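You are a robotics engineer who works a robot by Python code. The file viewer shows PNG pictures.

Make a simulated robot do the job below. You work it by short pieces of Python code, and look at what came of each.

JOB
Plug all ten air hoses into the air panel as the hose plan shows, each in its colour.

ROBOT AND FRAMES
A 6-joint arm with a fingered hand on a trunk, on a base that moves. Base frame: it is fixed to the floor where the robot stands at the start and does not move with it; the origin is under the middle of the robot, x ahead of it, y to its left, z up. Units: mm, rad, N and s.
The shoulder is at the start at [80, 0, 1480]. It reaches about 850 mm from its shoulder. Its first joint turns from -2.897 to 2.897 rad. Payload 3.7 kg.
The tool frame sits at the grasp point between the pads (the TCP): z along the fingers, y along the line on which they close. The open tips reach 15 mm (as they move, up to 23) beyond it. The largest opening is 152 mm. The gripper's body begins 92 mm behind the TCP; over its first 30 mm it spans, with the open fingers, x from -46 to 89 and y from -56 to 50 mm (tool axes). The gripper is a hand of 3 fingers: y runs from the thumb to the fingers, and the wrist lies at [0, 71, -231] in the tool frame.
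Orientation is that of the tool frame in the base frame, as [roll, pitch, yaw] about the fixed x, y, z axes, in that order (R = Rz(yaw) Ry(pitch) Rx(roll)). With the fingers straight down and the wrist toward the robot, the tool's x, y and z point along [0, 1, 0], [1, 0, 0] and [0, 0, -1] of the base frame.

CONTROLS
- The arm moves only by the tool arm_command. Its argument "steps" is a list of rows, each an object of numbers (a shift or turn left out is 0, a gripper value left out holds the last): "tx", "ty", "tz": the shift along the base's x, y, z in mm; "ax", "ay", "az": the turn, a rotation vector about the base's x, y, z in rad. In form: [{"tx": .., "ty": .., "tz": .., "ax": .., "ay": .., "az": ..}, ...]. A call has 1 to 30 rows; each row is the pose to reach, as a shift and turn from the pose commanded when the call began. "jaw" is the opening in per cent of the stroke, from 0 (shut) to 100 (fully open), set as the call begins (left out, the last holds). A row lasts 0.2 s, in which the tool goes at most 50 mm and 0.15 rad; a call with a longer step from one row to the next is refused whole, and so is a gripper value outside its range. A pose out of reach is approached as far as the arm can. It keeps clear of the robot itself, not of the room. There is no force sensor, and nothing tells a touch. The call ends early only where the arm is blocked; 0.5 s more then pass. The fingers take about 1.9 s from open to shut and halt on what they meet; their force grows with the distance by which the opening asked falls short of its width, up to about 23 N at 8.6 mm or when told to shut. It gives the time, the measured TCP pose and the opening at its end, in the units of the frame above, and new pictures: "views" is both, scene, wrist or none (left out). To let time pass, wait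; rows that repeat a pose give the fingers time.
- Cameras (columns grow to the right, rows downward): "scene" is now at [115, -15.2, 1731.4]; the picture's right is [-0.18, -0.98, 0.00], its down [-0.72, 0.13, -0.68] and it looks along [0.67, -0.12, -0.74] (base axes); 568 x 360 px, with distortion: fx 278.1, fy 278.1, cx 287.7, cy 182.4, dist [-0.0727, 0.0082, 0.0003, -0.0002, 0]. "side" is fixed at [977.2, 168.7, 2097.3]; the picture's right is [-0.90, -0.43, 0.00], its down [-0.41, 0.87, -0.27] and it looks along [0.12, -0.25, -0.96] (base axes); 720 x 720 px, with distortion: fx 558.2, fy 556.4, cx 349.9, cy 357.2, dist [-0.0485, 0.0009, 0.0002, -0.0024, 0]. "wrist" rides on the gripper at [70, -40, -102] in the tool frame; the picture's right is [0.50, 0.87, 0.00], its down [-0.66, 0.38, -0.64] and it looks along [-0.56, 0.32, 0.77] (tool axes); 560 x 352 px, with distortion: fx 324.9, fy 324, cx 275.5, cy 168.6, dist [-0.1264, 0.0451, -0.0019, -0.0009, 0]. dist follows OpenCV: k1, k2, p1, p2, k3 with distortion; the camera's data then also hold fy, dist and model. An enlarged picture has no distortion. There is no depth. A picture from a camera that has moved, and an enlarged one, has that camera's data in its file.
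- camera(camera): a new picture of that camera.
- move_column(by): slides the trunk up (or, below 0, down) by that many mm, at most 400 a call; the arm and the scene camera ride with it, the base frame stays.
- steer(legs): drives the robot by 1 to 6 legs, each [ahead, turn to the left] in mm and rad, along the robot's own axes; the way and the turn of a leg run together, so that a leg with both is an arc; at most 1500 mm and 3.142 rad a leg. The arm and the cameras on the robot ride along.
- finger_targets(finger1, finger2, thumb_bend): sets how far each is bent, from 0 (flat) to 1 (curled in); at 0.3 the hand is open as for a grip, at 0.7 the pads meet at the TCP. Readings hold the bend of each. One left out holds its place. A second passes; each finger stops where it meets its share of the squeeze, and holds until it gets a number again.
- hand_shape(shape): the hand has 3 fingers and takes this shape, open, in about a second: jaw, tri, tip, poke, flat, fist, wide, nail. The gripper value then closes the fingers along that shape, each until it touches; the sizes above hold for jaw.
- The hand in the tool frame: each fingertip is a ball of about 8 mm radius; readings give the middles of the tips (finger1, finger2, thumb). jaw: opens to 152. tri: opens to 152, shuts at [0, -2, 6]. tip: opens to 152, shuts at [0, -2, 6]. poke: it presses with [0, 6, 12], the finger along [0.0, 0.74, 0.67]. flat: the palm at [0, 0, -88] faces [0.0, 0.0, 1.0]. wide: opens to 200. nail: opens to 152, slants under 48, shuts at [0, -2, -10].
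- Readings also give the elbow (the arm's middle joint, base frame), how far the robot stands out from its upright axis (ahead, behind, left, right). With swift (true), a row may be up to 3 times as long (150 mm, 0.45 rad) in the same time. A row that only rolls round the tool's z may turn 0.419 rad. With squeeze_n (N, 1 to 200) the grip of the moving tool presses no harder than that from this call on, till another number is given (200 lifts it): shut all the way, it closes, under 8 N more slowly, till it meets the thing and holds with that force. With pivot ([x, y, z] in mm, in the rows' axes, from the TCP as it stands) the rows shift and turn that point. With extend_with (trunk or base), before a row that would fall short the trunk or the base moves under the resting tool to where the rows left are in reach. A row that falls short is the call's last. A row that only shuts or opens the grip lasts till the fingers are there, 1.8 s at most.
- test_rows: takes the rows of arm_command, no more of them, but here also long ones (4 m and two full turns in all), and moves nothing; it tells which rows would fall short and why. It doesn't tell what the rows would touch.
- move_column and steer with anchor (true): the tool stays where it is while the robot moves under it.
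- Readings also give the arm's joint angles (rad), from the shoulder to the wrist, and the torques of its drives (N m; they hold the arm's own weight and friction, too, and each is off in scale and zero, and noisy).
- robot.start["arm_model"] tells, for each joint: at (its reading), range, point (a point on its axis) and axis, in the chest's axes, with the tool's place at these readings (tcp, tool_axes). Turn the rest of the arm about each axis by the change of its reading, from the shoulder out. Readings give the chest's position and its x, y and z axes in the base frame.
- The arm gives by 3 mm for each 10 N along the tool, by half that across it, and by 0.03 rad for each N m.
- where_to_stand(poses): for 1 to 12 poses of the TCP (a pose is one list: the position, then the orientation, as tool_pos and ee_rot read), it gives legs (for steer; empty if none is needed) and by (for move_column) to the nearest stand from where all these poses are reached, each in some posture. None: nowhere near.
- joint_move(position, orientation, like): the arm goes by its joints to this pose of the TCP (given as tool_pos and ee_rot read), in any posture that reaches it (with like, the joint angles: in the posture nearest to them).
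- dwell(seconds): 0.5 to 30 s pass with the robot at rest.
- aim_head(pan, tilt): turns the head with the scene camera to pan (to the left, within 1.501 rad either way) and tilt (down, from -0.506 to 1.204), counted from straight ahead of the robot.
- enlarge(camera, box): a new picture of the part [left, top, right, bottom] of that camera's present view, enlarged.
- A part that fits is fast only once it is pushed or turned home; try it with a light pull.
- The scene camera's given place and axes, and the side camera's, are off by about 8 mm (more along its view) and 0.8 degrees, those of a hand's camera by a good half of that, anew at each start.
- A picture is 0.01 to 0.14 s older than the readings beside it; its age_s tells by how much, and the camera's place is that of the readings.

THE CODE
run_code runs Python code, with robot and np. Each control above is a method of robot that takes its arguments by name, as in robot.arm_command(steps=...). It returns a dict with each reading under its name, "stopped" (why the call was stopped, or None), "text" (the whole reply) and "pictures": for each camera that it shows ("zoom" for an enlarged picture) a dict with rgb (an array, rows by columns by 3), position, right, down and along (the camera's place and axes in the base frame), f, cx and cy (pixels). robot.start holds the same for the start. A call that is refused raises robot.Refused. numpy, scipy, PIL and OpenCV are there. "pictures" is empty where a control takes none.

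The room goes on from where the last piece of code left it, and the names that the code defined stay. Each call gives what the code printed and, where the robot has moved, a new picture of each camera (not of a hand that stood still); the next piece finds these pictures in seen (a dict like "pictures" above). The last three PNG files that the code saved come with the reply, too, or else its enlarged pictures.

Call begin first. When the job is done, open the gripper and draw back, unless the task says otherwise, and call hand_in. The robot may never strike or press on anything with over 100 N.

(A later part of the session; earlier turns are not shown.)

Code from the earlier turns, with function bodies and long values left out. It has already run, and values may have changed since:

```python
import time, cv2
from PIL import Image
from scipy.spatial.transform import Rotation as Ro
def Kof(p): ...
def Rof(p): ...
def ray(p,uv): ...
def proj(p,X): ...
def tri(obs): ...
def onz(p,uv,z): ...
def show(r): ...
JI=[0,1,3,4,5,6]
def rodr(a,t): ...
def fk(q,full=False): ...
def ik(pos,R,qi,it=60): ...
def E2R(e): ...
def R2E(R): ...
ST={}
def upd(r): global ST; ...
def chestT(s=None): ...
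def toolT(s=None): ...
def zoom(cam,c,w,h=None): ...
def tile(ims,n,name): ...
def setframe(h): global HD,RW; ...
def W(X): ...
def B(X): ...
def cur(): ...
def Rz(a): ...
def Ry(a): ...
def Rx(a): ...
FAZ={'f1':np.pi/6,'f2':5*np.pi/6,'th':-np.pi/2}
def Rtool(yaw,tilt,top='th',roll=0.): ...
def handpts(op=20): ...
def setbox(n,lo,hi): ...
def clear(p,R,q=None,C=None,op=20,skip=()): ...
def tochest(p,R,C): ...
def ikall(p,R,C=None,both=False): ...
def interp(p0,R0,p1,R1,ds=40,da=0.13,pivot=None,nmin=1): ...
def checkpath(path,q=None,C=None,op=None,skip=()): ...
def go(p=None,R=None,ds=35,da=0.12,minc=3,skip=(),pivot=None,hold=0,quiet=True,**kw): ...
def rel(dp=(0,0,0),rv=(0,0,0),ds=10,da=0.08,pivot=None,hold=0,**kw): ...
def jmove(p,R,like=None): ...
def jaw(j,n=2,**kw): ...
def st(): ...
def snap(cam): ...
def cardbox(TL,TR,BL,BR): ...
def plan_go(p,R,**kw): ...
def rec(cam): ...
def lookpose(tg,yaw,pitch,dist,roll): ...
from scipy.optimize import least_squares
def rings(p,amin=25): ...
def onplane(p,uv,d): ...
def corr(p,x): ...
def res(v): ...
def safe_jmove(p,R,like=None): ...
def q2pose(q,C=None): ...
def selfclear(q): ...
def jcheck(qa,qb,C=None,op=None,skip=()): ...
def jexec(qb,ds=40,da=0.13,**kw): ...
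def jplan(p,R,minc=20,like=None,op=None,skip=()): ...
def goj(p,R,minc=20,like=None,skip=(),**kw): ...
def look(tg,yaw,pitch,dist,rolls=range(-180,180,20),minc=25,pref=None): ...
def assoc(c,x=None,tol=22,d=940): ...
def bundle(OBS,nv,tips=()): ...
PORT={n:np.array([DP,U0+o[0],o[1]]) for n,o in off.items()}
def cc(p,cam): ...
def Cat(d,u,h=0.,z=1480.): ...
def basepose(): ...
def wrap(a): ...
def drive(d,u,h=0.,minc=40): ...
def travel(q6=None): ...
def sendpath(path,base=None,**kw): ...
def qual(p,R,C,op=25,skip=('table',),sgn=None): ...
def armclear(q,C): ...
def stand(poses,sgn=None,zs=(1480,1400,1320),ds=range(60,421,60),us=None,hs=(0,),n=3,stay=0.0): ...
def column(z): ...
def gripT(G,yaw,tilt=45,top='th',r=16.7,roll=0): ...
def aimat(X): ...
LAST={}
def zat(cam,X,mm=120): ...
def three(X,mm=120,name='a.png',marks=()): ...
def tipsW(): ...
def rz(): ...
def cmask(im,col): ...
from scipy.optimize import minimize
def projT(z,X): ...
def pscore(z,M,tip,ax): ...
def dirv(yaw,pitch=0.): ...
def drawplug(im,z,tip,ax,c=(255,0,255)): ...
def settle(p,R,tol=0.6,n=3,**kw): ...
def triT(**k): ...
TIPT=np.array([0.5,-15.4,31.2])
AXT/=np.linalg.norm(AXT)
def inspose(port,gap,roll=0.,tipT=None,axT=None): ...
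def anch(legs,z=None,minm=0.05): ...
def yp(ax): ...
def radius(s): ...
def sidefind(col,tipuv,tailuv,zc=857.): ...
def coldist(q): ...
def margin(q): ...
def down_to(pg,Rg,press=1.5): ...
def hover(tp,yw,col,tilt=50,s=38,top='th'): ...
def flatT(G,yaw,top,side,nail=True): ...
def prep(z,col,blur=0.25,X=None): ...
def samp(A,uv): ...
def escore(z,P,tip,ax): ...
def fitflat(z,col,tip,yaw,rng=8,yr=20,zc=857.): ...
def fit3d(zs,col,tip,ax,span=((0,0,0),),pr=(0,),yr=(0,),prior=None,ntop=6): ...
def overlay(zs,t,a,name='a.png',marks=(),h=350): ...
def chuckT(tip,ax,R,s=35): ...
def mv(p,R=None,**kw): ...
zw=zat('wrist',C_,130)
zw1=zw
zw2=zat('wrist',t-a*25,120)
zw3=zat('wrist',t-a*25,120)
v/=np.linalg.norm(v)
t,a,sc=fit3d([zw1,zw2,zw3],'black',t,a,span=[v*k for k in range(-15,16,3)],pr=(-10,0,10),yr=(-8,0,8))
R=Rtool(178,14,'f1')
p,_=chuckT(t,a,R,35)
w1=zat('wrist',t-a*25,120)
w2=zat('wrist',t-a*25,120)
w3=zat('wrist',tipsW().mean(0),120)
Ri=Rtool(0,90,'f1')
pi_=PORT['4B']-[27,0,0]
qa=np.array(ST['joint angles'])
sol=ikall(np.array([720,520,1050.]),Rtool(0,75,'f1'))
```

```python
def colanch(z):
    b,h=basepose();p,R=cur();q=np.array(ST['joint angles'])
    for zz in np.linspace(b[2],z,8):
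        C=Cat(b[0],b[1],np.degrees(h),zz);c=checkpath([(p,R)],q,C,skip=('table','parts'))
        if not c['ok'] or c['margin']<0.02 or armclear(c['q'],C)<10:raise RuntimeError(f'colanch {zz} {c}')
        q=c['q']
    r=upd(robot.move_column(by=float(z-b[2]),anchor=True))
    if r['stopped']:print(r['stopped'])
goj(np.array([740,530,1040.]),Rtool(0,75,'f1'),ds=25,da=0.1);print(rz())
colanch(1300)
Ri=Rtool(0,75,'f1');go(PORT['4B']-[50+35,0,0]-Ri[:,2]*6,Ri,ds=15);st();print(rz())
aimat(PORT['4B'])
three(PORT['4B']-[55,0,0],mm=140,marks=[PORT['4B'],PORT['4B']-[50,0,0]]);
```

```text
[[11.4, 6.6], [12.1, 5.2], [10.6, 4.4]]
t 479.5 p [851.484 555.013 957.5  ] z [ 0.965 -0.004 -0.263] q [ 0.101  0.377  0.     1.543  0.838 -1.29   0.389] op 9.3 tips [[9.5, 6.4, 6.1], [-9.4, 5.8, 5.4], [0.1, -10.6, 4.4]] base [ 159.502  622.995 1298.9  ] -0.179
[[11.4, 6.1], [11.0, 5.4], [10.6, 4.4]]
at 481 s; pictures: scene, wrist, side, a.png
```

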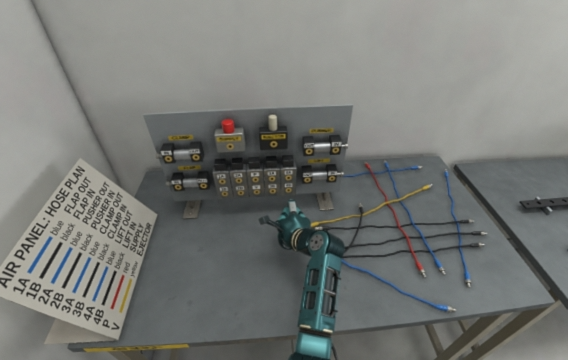

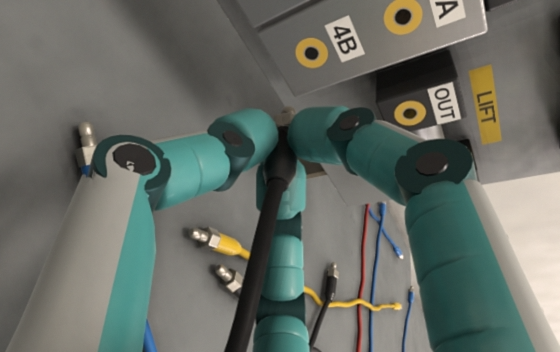

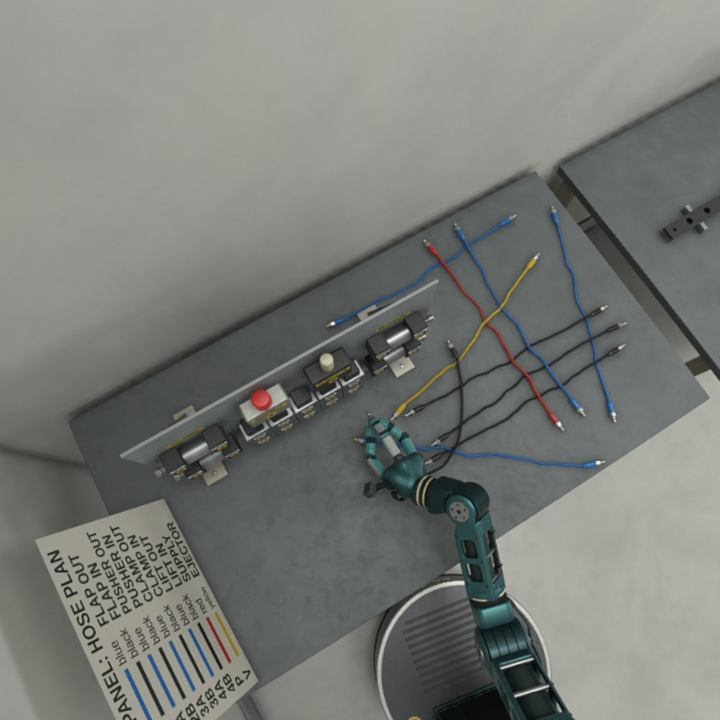

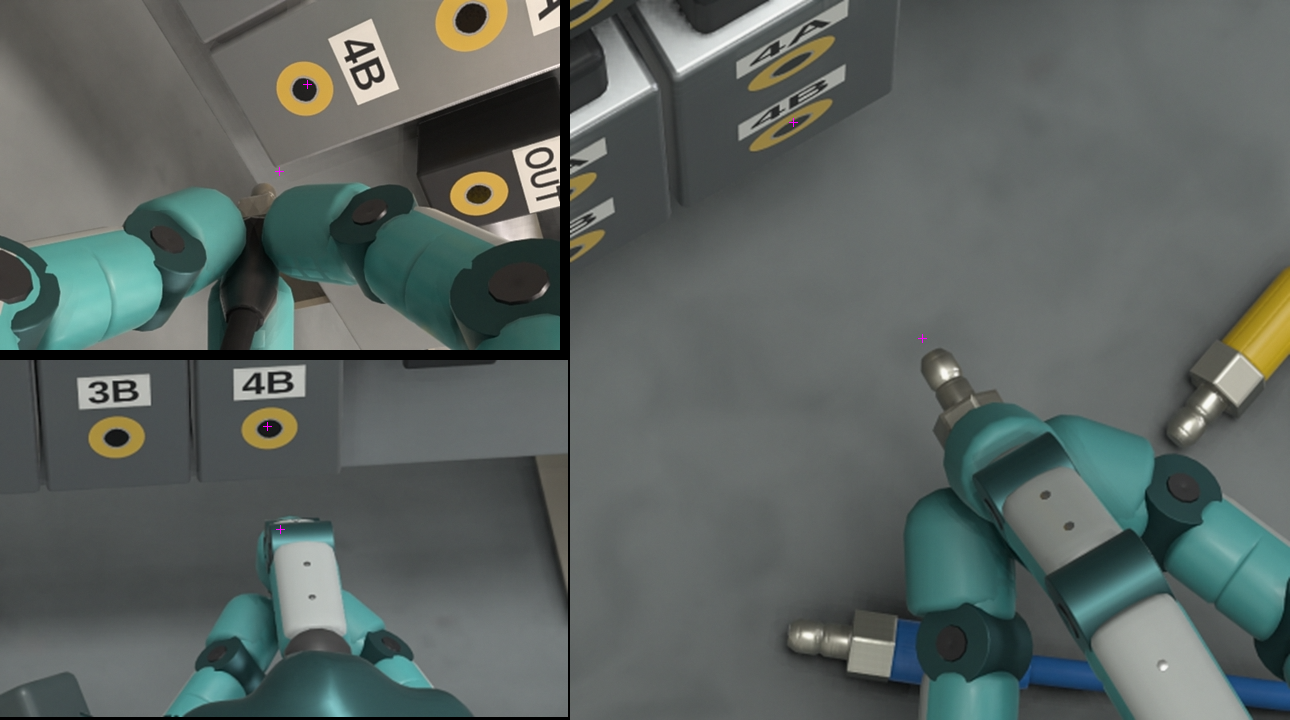

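```python
lib=r'''
def ringfit(z,P):
    """shift (du,dz) in the port plane at which a 20 mm brass ring matches best"""
    im=cv2.GaussianBlur(z['rgb'].astype(np.float32),(0,0),0.7);y=((im[...,0]+im[...,1])/2-im[...,2])/(im.sum(2)/3+30)
    t=cmask(z['rgb'],'blue')[1];y=np.clip((y-0.12)/0.3,0,1).astype(np.float32)
    th=np.linspace(0,2*np.pi,48,endpoint=False);c=np.c_[0*th,np.cos(th),np.sin(th)];H,Wd=y.shape
    def f(x):
        X=np.vstack([P+[0,x[0],x[1]]+c*r for r in (RR-0.7,RR+0.7,RR-2.0,RR+2.0)]);uv=projT(z,X)
        ok=((uv[:,0]>1)&(uv[:,0]<Wd-2)&(uv[:,1]>1)&(uv[:,1]<H-2)).reshape(4,-1).all(0)
        v=samp(y,uv).reshape(4,-1);w=(1-samp(t,uv).reshape(4,-1).max(0))*ok
        return -float(((v[0]-v[1]+0.5*(v[2]-v[3]))*w).mean()/1.5)
    g=min([(f((a,b)),(a,b)) for a in np.arange(-4,4.1,1) for b in np.arange(-8,8.1,1)])
    r=minimize(f,g[1],method='Nelder-Mead',options=dict(initial_simplex=np.array(g[1])+np.array([[0,0],[.5,0],[0,.5]]),xatol=.02))
    return r.x,-r.fun
RR=10.0
def tie(z,ports,verbose=True):
    S=[];
    for n in ports:
        x,sc=ringfit(z,PORT[n])
        if sc>0.3:S.append((sc,x,n))
    if not S:
        if verbose:print(z['cam'],'no ring')
        return z
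    d=np.average([np.r_[0,x] for _,x,_ in S],axis=0,weights=[s[0]**2 for s in S]);v=PORT[ports[0]]-W(z['position']);v/=np.linalg.norm(v);d=d-v*(d@v)
    if verbose:print(z['cam'],[(n,round(sc,2)) for sc,x,n in S],np.round(d,1))
    q=dict(z);q['position']=z['position']-B(d);q['shift']=d;return q
'''
open('lib12.py','w').write(lib);exec(lib)
for RR in (9.5,10,10.5,11):print(RR,[ringfit(LAST[c],PORT['4B']) for c in ('wrist','scene','side')])
```

```text
9.5 [(array([-1.41 , -1.699]), np.float64(0.9724859595298767)), (array([-0.579, -0.811]), np.float64(0.9421942234039307)), (array([ 0.452, -1.679]), np.float64(0.7740461826324463))]
10 [(array([-1.385, -1.649]), np.float64(0.9829781651496887)), (array([-0.546, -0.81 ]), np.float64(0.8835912346839905)), (array([ 0.49 , -1.677]), np.float64(0.7297521233558655))]
10.5 [(array([-2.062, -1.621]), np.float64(0.6562984585762024)), (array([ 0.233, -0.898]), np.float64(0.5885353088378906)), (array([ 1.141, -1.75 ]), np.float64(0.575291097164154))]
11 [(array([-1.103, -2.707]), np.float64(0.46452200412750244)), (array([ 0.922, -0.472]), np.float64(0.41605696082115173)), (array([-0.876, -1.666]), np.float64(0.4377784729003906))]
at 481 s; pictures: none, as the robot has not moved
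```

```python
RR=9.7
def heldfit(zs,col,guess=None):
    c=tipsW().mean(0);R=cur()[1]
    def prior(t,a):
        o=(c-t)-a*((c-t)@a);s=(t-c)@a
        return 0.012*(o@o)+0.01*(max(0,s-46)**2+max(0,22-s)**2)
    a0=R[:,2] if guess is None else guess
    t,a,sc=fit3d(zs,col,c+a0*33,a0,span=[a0*k+e for k in (-6,-3,0,3,6) for e in [np.zeros(3)]],pr=(-14,-7,0,7,14),yr=(-14,-7,0,7,14),prior=prior,ntop=8)
    o=(c-t)-a*((c-t)@a);print('tip',np.round(t,1),'dir',yp(a),'score',sc,'s',round((t-c)@a,1),'off',np.round(o,1),'rel tool',round(np.degrees(np.arccos(a@R[:,2])),1))
    return t,a
zs=[tie(LAST[c],['4B','4A']) for c in ('wrist','side')]
t,a=heldfit(zs,'black');overlay(zs,t,a,marks=[PORT['4B']])
```

```text
wrist [('4B', np.float64(1.0)), ('4A', np.float64(0.62))] [-0.9 -1.1 -1.4]
side [('4B', np.float64(0.78)), ('4A', np.float64(0.81))] [-0.2  0.7 -0.1]
tip [890.6 553.8 952.7] dir [-1.8 -4.8] score [0.21, 0.08] s 34.8 off [ 0.1 -0.5  0.9] rel tool 10.5
at 481 s; pictures: a.png
```

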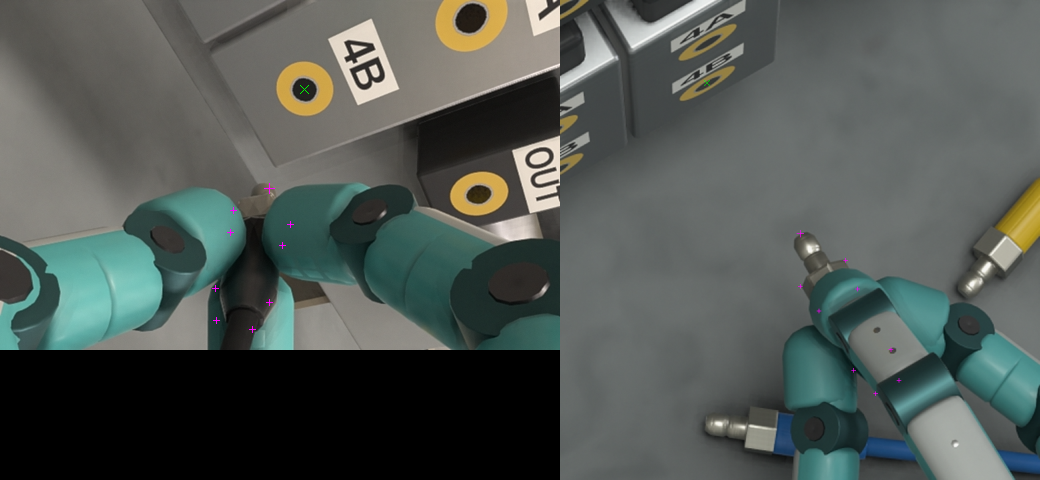

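```python
lib=r'''
def manfit(obs,wc=0.7):
    """obs: (view, s, uv); returns tip, axis"""
    c=tipsW().mean(0);R=cur()[1]
    def dec(x):
        a=R@np.array([x[3],x[4],1.]);a/=np.linalg.norm(a);return c+R@x[:3],a
    def res(x):
        t,a=dec(x);e=[]
        for z,s,uv in obs:
            X=t-a*s;k=np.linalg.norm(X-W(z['position']))/z['f'];e+=list((projT(z,X[None])[0]-uv)*k/0.3)
        o=(c-t)-a*((c-t)@a)
        return np.r_[e,o/(wc*1.6),((t-c)@a-35)/10,x[3:]/0.4]
    r=least_squares(res,[0,0,35,0,0]);t,a=dec(r.x);o=(c-t)-a*((c-t)@a)
    print('tip',np.round(t,1),'dir',yp(a),'s',round((t-c)@a,1),'off',np.round(o,1),'rel tool',round(np.degrees(np.arccos(a@R[:,2])),1),'res',np.round(r.fun[:2*len(obs)]*0.3,1))
    return t,a
def aimplug(t,a,port,gap,ds=6):
    global TIPT,AXT
    p0,R0=cur();TIPT=R0.T@(t-p0);AXT=R0.T@a
    k=np.cross(a,[1.,0,0]);Rn=Ro.from_rotvec(k/np.linalg.norm(k)*np.arccos(a[0])).as_matrix()@R0
    tgt=PORT[port]-[gap,0,0];mid=tgt.copy();mid[0]=min(t[0],tgt[0])
    path=interp(p0,R0,mid-Rn@TIPT,Rn,ds,0.04,TIPT);path+=interp(*path[-1],tgt-Rn@TIPT,Rn,ds,0.04)
    c=checkpath(path,skip=('parts',))
    if not c['ok'] or c['clear'][0]<2:raise RuntimeError(str(c))
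    sendpath(path+[path[-1]]);return tgt-Rn@TIPT,Rn
'''
open('lib13.py','w').write(lib);exec(lib)
t,a=manfit([(zs[0],3.5,(263,195)),(zs[0],50.5,(243,322)),(zs[1],3.5,(369,367)),(zs[1],13.7,(395,410))])
pt,Rt=aimplug(t,a,'4B',5);st();print(cur()[0]-pt,ST['joint torques'])
def two(X,mm=70,name='a.png',marks=(),cams=('wrist','side'),ports=None):
    zs=[zat(c,X,mm*(1.5 if c!='side' else 1)) for c in cams]
    if ports:zs=[tie(z,ports) for z in zs]
    ims=[]
    for z in zs:
        im=z['rgb'].copy()
        for m in marks:
            u=projT(z,np.array([m]))[0];cv2.drawMarker(im,(int(round(u[0])),int(round(u[1]))),(255,0,255),cv2.MARKER_CROSS,7,1)
        ims.append(im)
    o=np.zeros((720,1290 if 'side' in cams else 570,3),np.uint8)
    for c,im in zip(cams,ims):
        x,y={'wrist':(0,0),'scene':(0,360),'side':(570,0)}[c];o[y:y+im.shape[0],x:x+im.shape[1]]=im
    Image.fromarray(o).save(name);return zs
P_=PORT['4B'];zs=two(P_-[22,0,0],marks=[P_,P_-[8.5,0,0],P_-[55.5,0,0]],ports=['4B','4A'],cams=('wrist','side','scene'))
```

```text
tip [890.6 554.1 951.5] dir [-0.  -7.4] s 34.9 off [0.1 0.3 0.5] rel tool 7.8 res [ 0.1  0.2  0.  -0.  -0.2  0.  -0.1  0. ]
t 484.0 p [899.101 556.401 954.6  ] z [ 0.991 -0.006 -0.132] q [ 0.075  0.473  0.     1.258  0.956 -1.066  0.145] op 9.6 tips [[10.4, 6.6, 4.9], [-9.4, 5.8, 5.4], [0.1, -10.6, 4.4]] base [ 159.502  622.995 1298.9  ] -0.179
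[ 0.852  0.953 -0.982] [0.45, 12.66, 0.64, 6.23, 0.72, 0.54, -0.15]
wrist [('4B', np.float64(0.63)), ('4A', np.float64(0.37))] [-0.6 -1.  -0.2]
side [('4B', np.float64(0.77)), ('4A', np.float64(0.72))] [-0.2  0.7 -0.1]
scene [('4B', np.float64(0.54))] [-0.8 -0.5 -0.8]
at 484 s; pictures: scene, wrist, side, a.png
```

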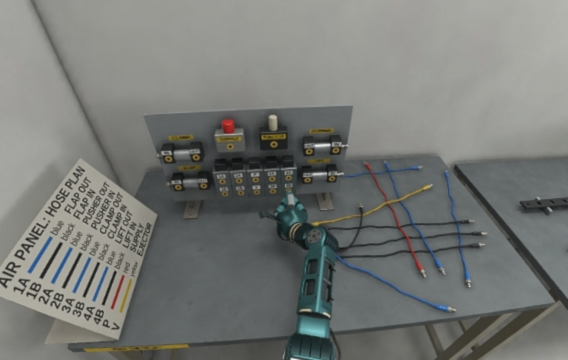

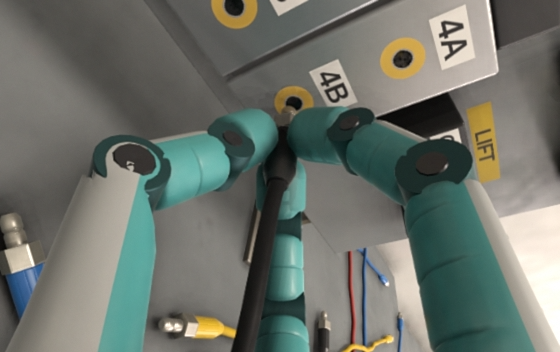

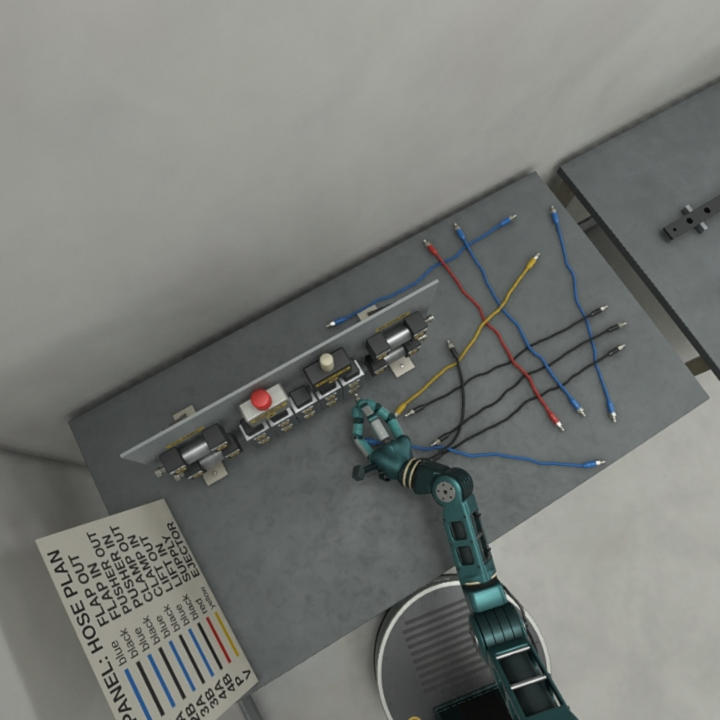

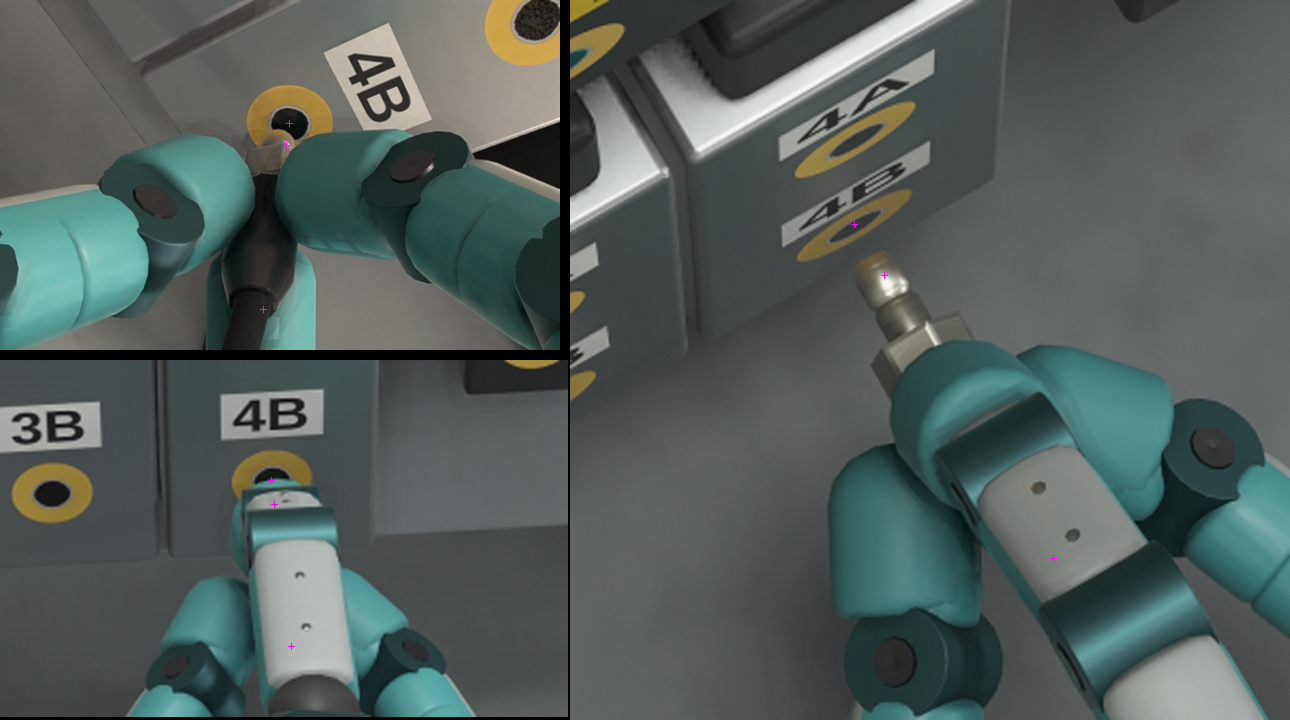

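```python
t,a=manfit([(zs[0],3.5,(277,147)),(zs[0],50.5,(252,302)),(zs[1],3.5,(312,279)),(zs[1],13.7,(344,338))])
lib=r'''
def jacT(q,C,X):
    T,P,A=fk(q,True);P=W(P@C[:3,:3].T+C[:3,3]);A=W(A@C[:3,:3].T);return np.cross(A,X-P)/1000
def force(tq0,X):
    J=jacT(np.array(ST['joint angles']),chestT(),X);w=1/np.array([.4,.7,.3,.1,.09,.07])
    d=(np.array(ST['joint torques'])-tq0)[JI];return np.linalg.lstsq(J*w[:,None],d*w,rcond=None)[0]
'''
exec(lib)
rel(np.r_[0,(P_-t)[1:]],hold=1);p0,R0=cur();tq0=np.array(ST['joint torques']);tipT=R0.T@(np.r_[t[0],P_[1:]]-p0)
for i in range(1,9):
    rel([2,0,0],hold=1);p1,R1=cur();tt=p1+R1@tipT
    print(2*i,np.round(tt-P_,1),'F',np.round(force(tq0,tt),1),rz())
zs=two(P_-[12,0,0],marks=[P_],ports=['4A'],cams=('wrist','side','scene'))
```

```text
tip [938.3 555.  953. ] dir [-1.9 -1.3] s 34.3 off [ 0.  -0.1  0.9] rel tool 6.5 res [-0.  -0.   0.  -0.1 -0.1 -0.2  0.2  0.2]
2 [-2.1  1.  -0.1] F [-1.4 -0.2  0.2] [[12.3, 4.9], [11.0, 5.4], [10.6, 4.4]]
4 [-1.1 -0.8 -0.1] F [-1.3 -0.1  0.4] [[12.3, 4.9], [11.0, 5.4], [10.6, 4.4]]
6 [ 1.9  0.8 -0.3] F [ 0.6  0.2 -0.5] [[12.3, 4.9], [11.0, 5.4], [11.0, 6.4]]
8 [2.6 0.6 0.4] F [ 1.2  0.2 -0. ] [[12.3, 4.9], [11.0, 5.4], [11.0, 6.4]]
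10 [ 3.9 -0.9  0.8] F [2.  0.2 0.8] [[12.3, 4.9], [11.0, 5.4], [11.2, 4.7]]
12 [ 5.7 -0.1  0.2] F [ 3.4  0.7 -0. ] [[12.3, 4.9], [11.0, 5.4], [11.2, 4.7]]
14 [6.4 0.3 0.5] F [ 2.6  1.  -0.1] [[12.3, 4.9], [11.0, 5.4], [11.2, 4.7]]
16 [8.3 1.4 0.5] F [5.6 0.2 0.1] [[12.3, 4.9], [11.0, 5.4], [11.2, 4.7]]
wrist [('4A', np.float64(0.48))] [-0.8 -1.5 -1.6]
side [('4A', np.float64(0.4))] [-0.   0.7 -0.1]
scene no ring
at 492 s; pictures: scene, wrist, side, a.png
```

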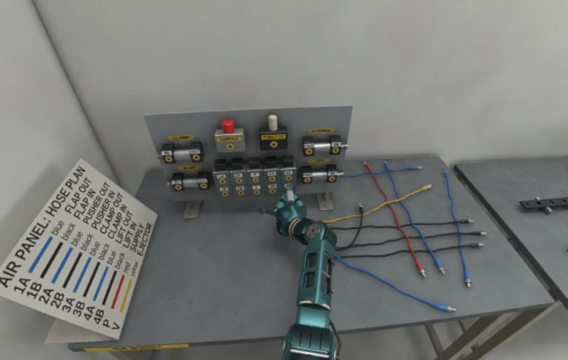

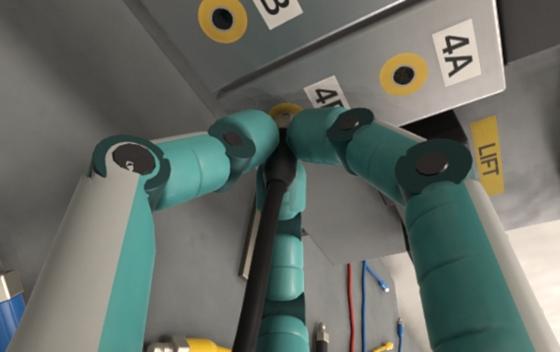

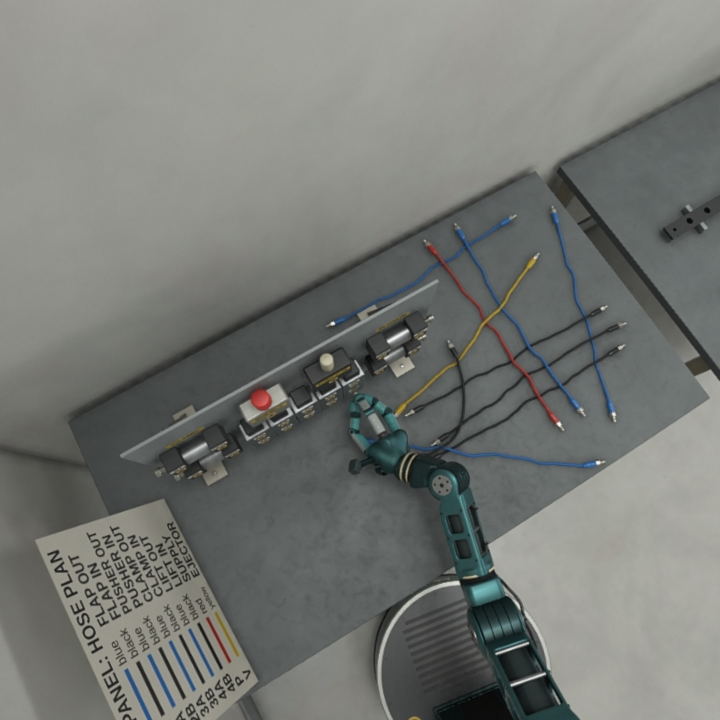

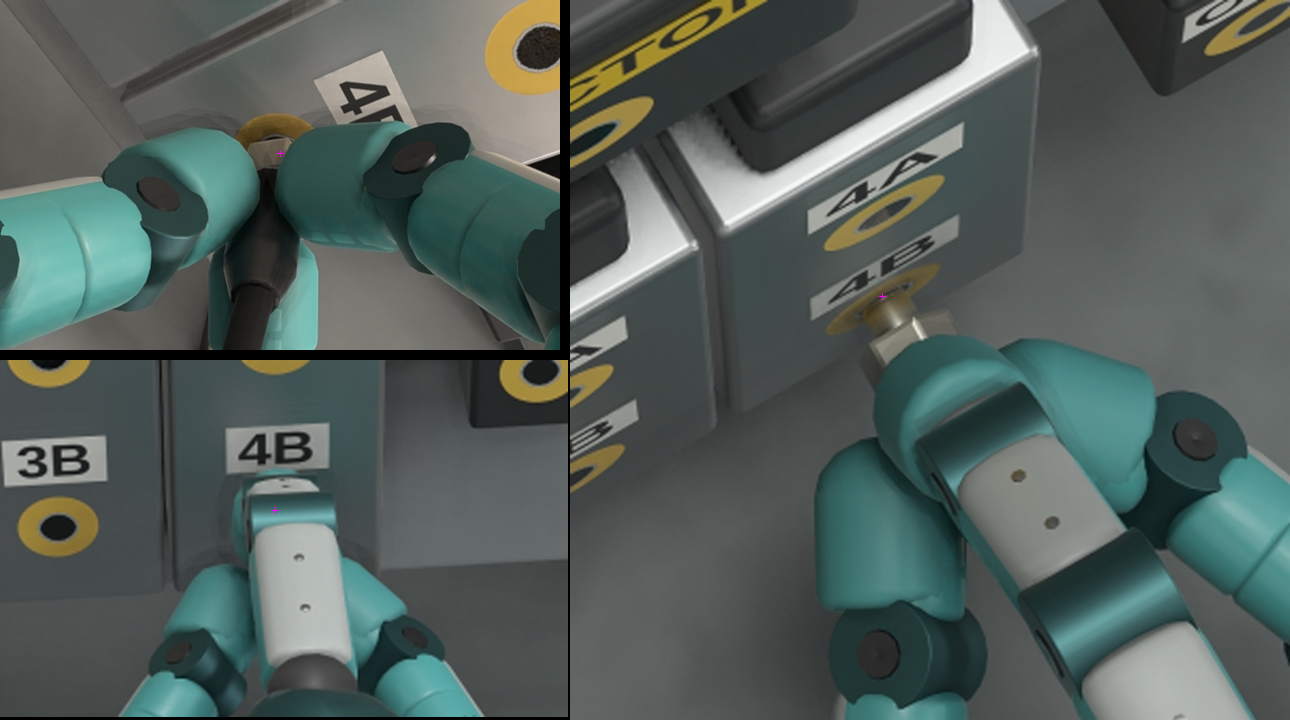

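```python
for i in range(9,20):
    rel([2,0,0],hold=1);p1,R1=cur();tt=p1+R1@tipT;F=force(tq0,tt)
    print(2*i,np.round(tt-P_,1),'F',np.round(F,1),rz())
    if F[0]>24 or tt[0]-P_[0]>17:break
zs=two(P_-[12,0,0],marks=[P_],cams=('wrist','side','scene'))
```

```text
18 [8.6 0.7 0.4] F [ 9.2  0.8 -0.8] [[12.3, 4.9], [11.0, 5.4], [11.2, 4.7]]
20 [ 9.9 -0.8  0.2] F [12.4  1.1  0.2] [[12.3, 4.9], [11.0, 5.4], [11.2, 4.7]]
22 [11.2  0.3  0.1] F [15.1  1.2 -0.5] [[12.3, 4.9], [11.0, 5.4], [11.2, 4.7]]
24 [13.7 -0.  -2.3] F [13.7  1.3 -1.2] [[12.3, 4.9], [11.0, 5.4], [11.2, 4.7]]
26 [14.2 -0.  -2.4] F [14.9  1.9 -1.5] [[12.3, 4.9], [11.0, 5.4], [11.2, 4.7]]
28 [14.5 -0.1 -1.2] F [19.2  1.7 -1.8] [[12.3, 4.9], [13.1, 4.5], [11.2, 4.7]]
30 [14.7  0.  -1.2] F [20.5  0.7 -1. ] [[12.1, 4.0], [13.1, 4.5], [11.2, 4.7]]
32 [15.1 -0.2 -0.4] F [26.7  1.6 -2. ] [[9.5, 3.6], [13.1, 4.5], [11.2, 4.7]]
at 499 s; pictures: scene, wrist, side, a.png
```

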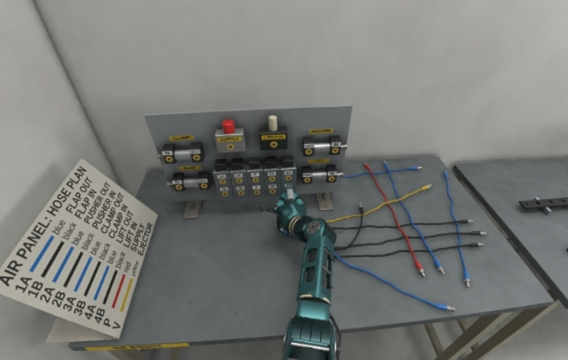

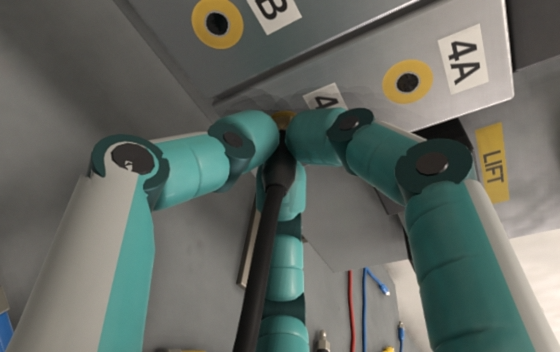

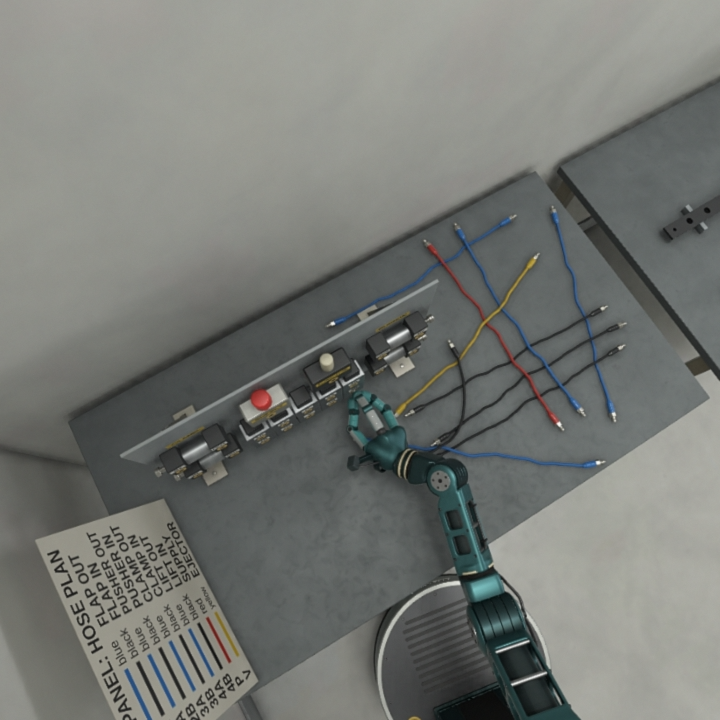

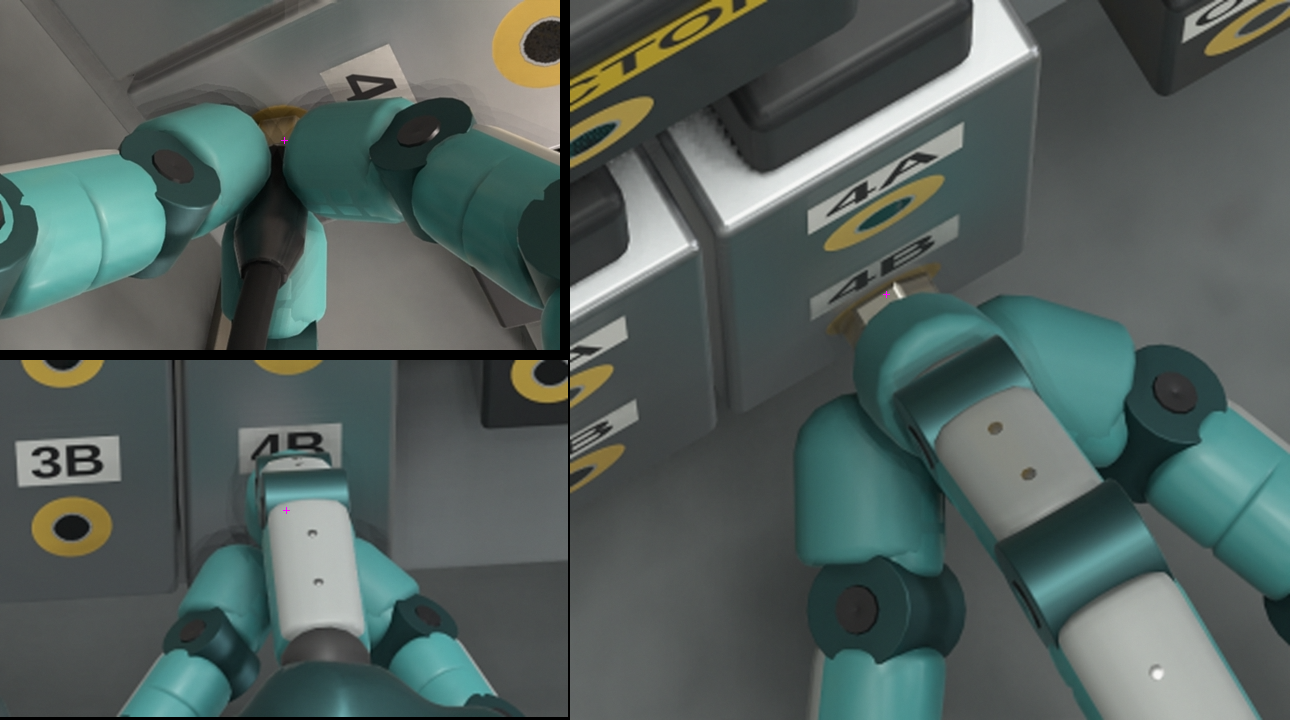

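```python
rel([-10,0,0],ds=3,hold=1);p1,R1=cur();tt=p1+R1@tipT;print(np.round(tt-P_,1),np.round(force(tq0,tt),1))
for i in range(6):
    rel([-2,0,0],hold=1);p1,R1=cur();tt=p1+R1@tipT;F=force(tq0,tt);print(np.round(tt-P_,1),'F',np.round(F,1),rz())
    if F[0]<-11:break
rel([5,0,0],hold=1)
jaw(22,n=3)
rel([-25,0,12],ds=8);rel([-40,0,70],ds=15)
zs=two(P_-[30,0,0],mm=90,marks=[P_],cams=('wrist','side','scene'))
```

```text
[14.7  0.7  1. ] [4.8 0.  0.7]
[14.3  0.6  1. ] F [0.6 1.  0.7] [[11.2, 3.3], [13.1, 4.5], [11.2, 4.7]]
[14.3  0.7  1.1] F [-0.   1.5  1. ] [[12.0, 5.4], [13.1, 4.5], [11.2, 4.7]]
[13.9 -1.1 -0.1] F [-1.2  1.2  0.1] [[12.0, 5.4], [13.1, 4.5], [11.2, 4.7]]
[13.6 -1.1 -0.1] F [-10.7   0.4   1.4] [[12.0, 5.4], [13.1, 4.5], [11.2, 4.7]]
[13.2 -1.2  0. ] F [-12.5   1.    0.7] [[12.0, 5.4], [12.2, 6.5], [11.2, 4.7]]
at 508 s; pictures: scene, wrist, side, a.png
```

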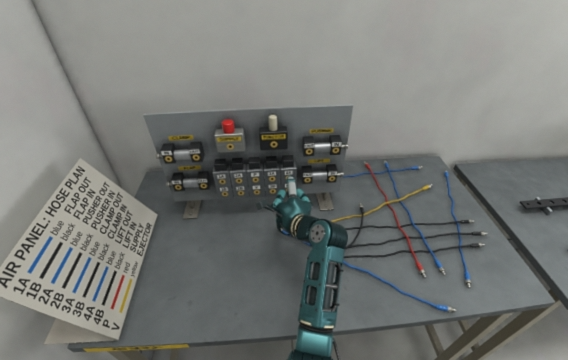

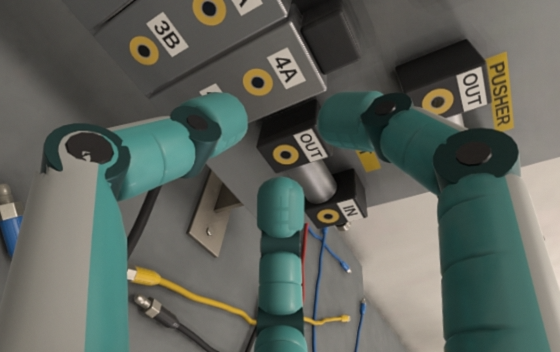

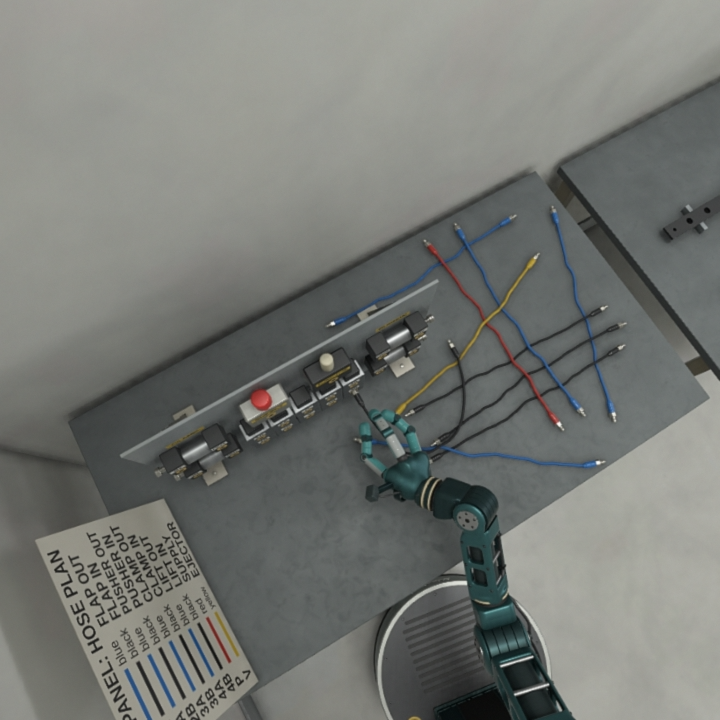

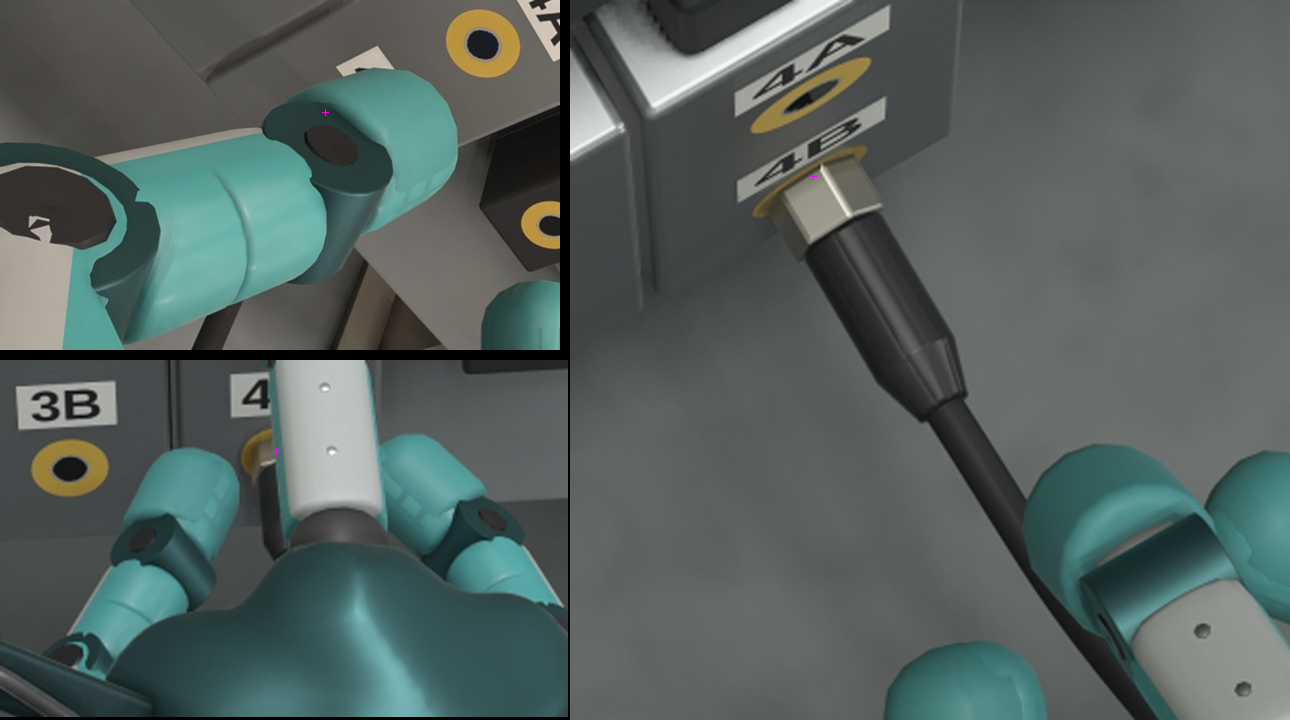

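```python
lib=r'''
def dragposes(tp,yw,top,side,dyaw,ue,de=464,s=32):
    G=tp-dirv(yw)*s;G[2]=tp[2]+2.5;E=np.array([de,ue,885.])
    P=[flatT(G,yw,top,side)];G2=G+[0,0,38]
    for k in np.linspace(0,1,7):
        X=G2*(1-k)+E*k;P.append(flatT(X,yw+dyaw*min(1,k*1.25),top,side))
    P.append(flatT([de+2,ue,838],yw+dyaw,top,side));return P
def pathqual(P,C):
    best=(-1,None)
    for q in ikall(*P[0],C):
        qs=[q];m=min(margin(q),-q[5]*.8,(q[3]-.3)*.6,.3)
        for p,R in P[1:]:
            if m<=0.02:break
            s=ikall(p,R,C)
            if not s:m=-1;break
            q=min(s,key=lambda x:np.abs(x-qs[-1]).sum())
            if np.abs(q-qs[-1]).max()>1.1:m=-1;break
            qs.append(q);m=min(m,margin(q),-q[5]*.8,(q[3]-.3)*.6)
        if m>best[0]:best=(m,qs)
    return best
def plandrag(tp,yw,turn,ue,de=464,tops=('th','f1','f2'),n=4,ds=(60,140,220),zs=(1440,1360,1280),du=(-300,-200,-100,0,100,200,300)):
    """turn: full rotation (deg) that would point the plug straight out over the edge"""
    b,h0=basepose();out=[]
    cand=[(b[0],b[1],np.degrees(h0),z) for z in tuple(zs)+(b[2],)]+[(d,min((ue+tp[1])/2+x,860),0,z) for d in ds for x in du for z in zs]
    for top in tops:
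        for side in (1,-1):
            P0_=dragposes(tp,yw,top,side,0,ue,de)[0]
            if clear(*P0_,op=33,skip=('table',))[0]<6:continue
            for c in cand:
                C=Cat(*c)
                if qual(*P0_,C)[0]<0.08:continue
                for err in (0,20,40,60,80):
                    dy=np.sign(turn)*max(abs(turn)-err,0);m,qs=pathqual(dragposes(tp,yw,top,side,dy,ue,de),C)
                    if m>0.08 and min(armclear(q,C) for q in qs[::4])>20:
                        out.append((m-err/250+(0.08 if top=='th' else 0)+(0.06 if c[0]==b[0] else 0),round(m,2),top,side,round(dy),tuple(round(x) for x in c),qs[0]));break
                    if abs(turn)<=err:break
    out.sort(key=lambda x:-x[0])
    for o in out[:n]:print(o[1:6])
    return out
def goto_stand(c,q6=None):
    b,h0=basepose()
    if np.hypot(c[0]-b[0],c[1]-b[1])>12 or abs(c[2]-np.degrees(h0))>4:
        column(max(b[2],1400));travel(q6);drive(c[0],c[1],c[2])
    column(c[3])
'''
open('lib14.py','w').write(lib);exec(lib)
DONE={'4B':'black'}
tp,yw,sc=sidefind('black',(449,339),(457,353));print(tp,yw,sc)
overlay([LAST['side']],tp,dirv(yw))
t=time.time();pl=plandrag(tp,yw,-180-yw,545);print(time.time()-t)
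```

```text
[956.818 294.143 857.   ] -4.042398983896511 0.87
0.02928328514099121
at 508 s; pictures: a.png
```

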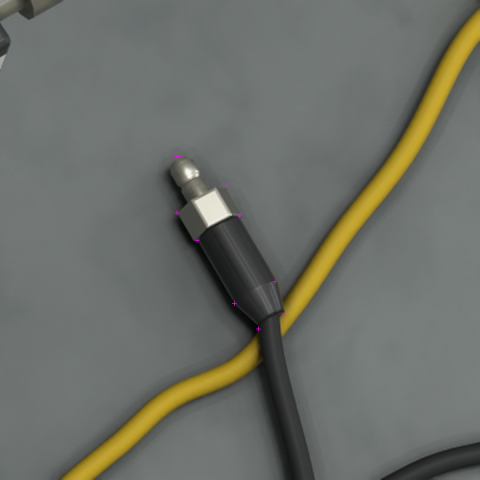

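```python
lib=r'''
LEGS=np.array([[588,-123],[588,1097],[592,-302]])
def baseok(d,u):return np.linalg.norm(LEGS-[d,u],axis=1).min()>345 and u<900 and d<=480
def plandrag(tp,yw,turn,ue,de=464,tops=('th','f1','f2'),n=4,ds=(120,240,340,430),zs=(1440,1360,1280),du=(-300,-200,-100,0,100,200,300)):
    b,h0=basepose();out=[]
    cand=[(b[0],b[1],np.degrees(h0),z) for z in tuple(zs)+(b[2],)]+[(d,min((ue+tp[1])/2+x,860),0,z) for d in ds for x in du for z in zs]
    for top in tops:
        for side in (1,-1):
            P0_=dragposes(tp,yw,top,side,0,ue,de)[0]
            if clear(*P0_,op=33,skip=('table',))[0]<6:continue
            for c in cand:
                if not baseok(c[0],c[1]):continue
                C=Cat(*c);m0,q0_=qual(*P0_,C)
                if m0<0.08 or armclear(q0_,C)<20:continue
                for back in ([0] if c[0]<150 else [0,c[0]-130]):
                    o=back*dirv(c[2])
                    for err in (0,20,40,60,80):
                        dy=np.sign(turn)*max(abs(turn)-err,0);m,qs=pathqual(dragposes(tp,yw,top,side,dy,ue+o[1],de+o[0]),C)
                        if m>0.08:
                            out.append((m-err/250+(0.08 if top=='th' else 0)+(0.06 if c[0]==b[0] else 0),round(float(m),2),top,side,round(dy),tuple(round(x) for x in c),round(back),qs[0]));break
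                        if abs(turn)<=err:break
    out.sort(key=lambda x:-x[0])
    for o in out[:n]:print(o[1:7])
    return out
def nailpick(tp,yw,col,top,side,q=None,s=32,refit=True):
    if ST['shape']!='nail':upd(robot.hand_shape(shape='nail'))
    jaw(22,n=2,squeeze_n=200)
    G=tp-dirv(yw)*s;G[2]=tp[2]+1.8;pg,Rg=flatT(G,yw,top,side)
    goj(pg+[0,0,60],Rg,like=q);go(pg+[0,0,22],Rg,skip=('table',),ds=15)
    if refit:
        zw=zat('wrist',G,120);t2,y2,sc=fitflat(zw,col,tp,yw,rng=6,yr=10,zc=tp[2]);print('wrist fit',np.round(t2-tp,1),round(y2-yw,1),sc)
        if sc>0.55 and np.linalg.norm(t2-tp)>4.5:tp,yw=t2,y2
        elif sc>0.55:tp=(tp+t2)/2
        G=tp-dirv(yw)*s;G[2]=tp[2]+1.8;pg,Rg=flatT(G,yw,top,side)
    go(pg+[0,0,10],Rg,skip=('table',),minc=-99,ds=8);settle(pg+[0,0,10],Rg,tol=1,n=1)
    rel([0,0,pg[2]-cur()[0][2]-3],ds=5,hold=1);z0=np.round(tipsW()[:,2],1)
    jaw(0,n=4,squeeze_n=5);w1=zat('wrist',G,110)
    rel([0,0,24],ds=8);jaw(0,n=1,squeeze_n=8);rel([0,0,17],ds=9)
    print('tips',z0,rz());w2=zat('wrist',tipsW().mean(0),110)
    tile([w1['rgb'],w2['rgb']],2,'a.png')
    return np.mean([x[0] for x in rz()])>11.5
def dragto(yw_end,top,side,ue,de=464,back=0,zrel=838):
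    if back:
        r=upd(robot.steer(legs=[[-float(back),0]]))
        if r['stopped']:print(r['stopped'])
    p0,R0=cur();pe,Re=flatT([de,ue,885.],yw_end,top,side)
    f=R0@[np.cos(FAZ[top]),np.sin(FAZ[top]),0];y0=np.degrees(np.arctan2(f[1],f[0]))-90*side
    y0=y0+360*round((YW0-y0)/360);G0=p0+R0@[4*np.cos(FAZ[top]),4*np.sin(FAZ[top]),-10];path=[];last=(p0,R0)
    for k in np.linspace(0,1,9)[1:]:
        nx=flatT(G0*(1-k)+np.array([de,ue,885.])*k,y0+(yw_end-y0)*min(1,k*1.25),top,side);path+=interp(*last,*nx,18 if k<0.8 else 8,0.09);last=nx
    path+=interp(*last,*flatT([de+2,ue,zrel],yw_end,top,side),8,0.09)
    c=checkpath(path,op=16)
    if not c['ok'] or c['clear'][0]<-3:raise RuntimeError(str(c))
    sendpath(path);print('at edge',rz())
def letgo():
    jaw(28,n=3,squeeze_n=200);rel([0,0,70],ds=15)
'''
open('lib14.py','a').write(lib);exec(lib)
t=time.time();pl=plandrag(tp,yw,-180-yw,545);print(time.time()-t)
```

```text
2.5888397693634033
at 508 s; pictures: none, as the robot has not moved
```

```python
for top in FAZ:
    for side in (1,-1):
        P=dragposes(tp,yw,top,side,-100,545,464+300)
        print(top,side,clear(*P[0],op=33,skip=('table',)),[(round(qual(*P[0],Cat(d,u,0,z))[0],2)) for d,u,z in [(430,420,1360),(430,620,1360),(340,320,1280)]],[round(qual(*x,Cat(430,520,0,1360))[0],2) for x in P])
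```

```text
f1 1 (-0.5, 'panel', 30) [-1, -1, -1] [0.06, -1, -1, -1, -1, -1, -1, -1, -1]
f1 -1 (28.7, 'parts', 27) [0.45, np.float64(0.3), 0.37] [0.45, 0.45, 0.42, -1, 0.25, 0.38, 0.13, 0.02, 0.16]
f2 1 (34.5, 'parts', 17) [0.22, -1, 0.42] [-1, -1, 0.41, 0.36, 0.08, -1, -1, -1, -1]
f2 -1 (-8.2, 'parts', 31) [-1, -1, -1] [-1, -1, -1, -1, -1, 0.12, 0.35, 0.31, 0.45]
th 1 (20.2, 'panel', 31) [0.08, -1, 0.15] [0.11, -1, 0.08, 0.25, 0.45, 0.13, 0.09, 0.25, 0.22]
th -1 (-31.6, 'parts', 30) [0.3, np.float64(0.34), 0.13] [0.45, 0.37, 0.08, -1, -1, -1, -1, -1, -1]
at 508 s; pictures: none, as the robot has not moved
```

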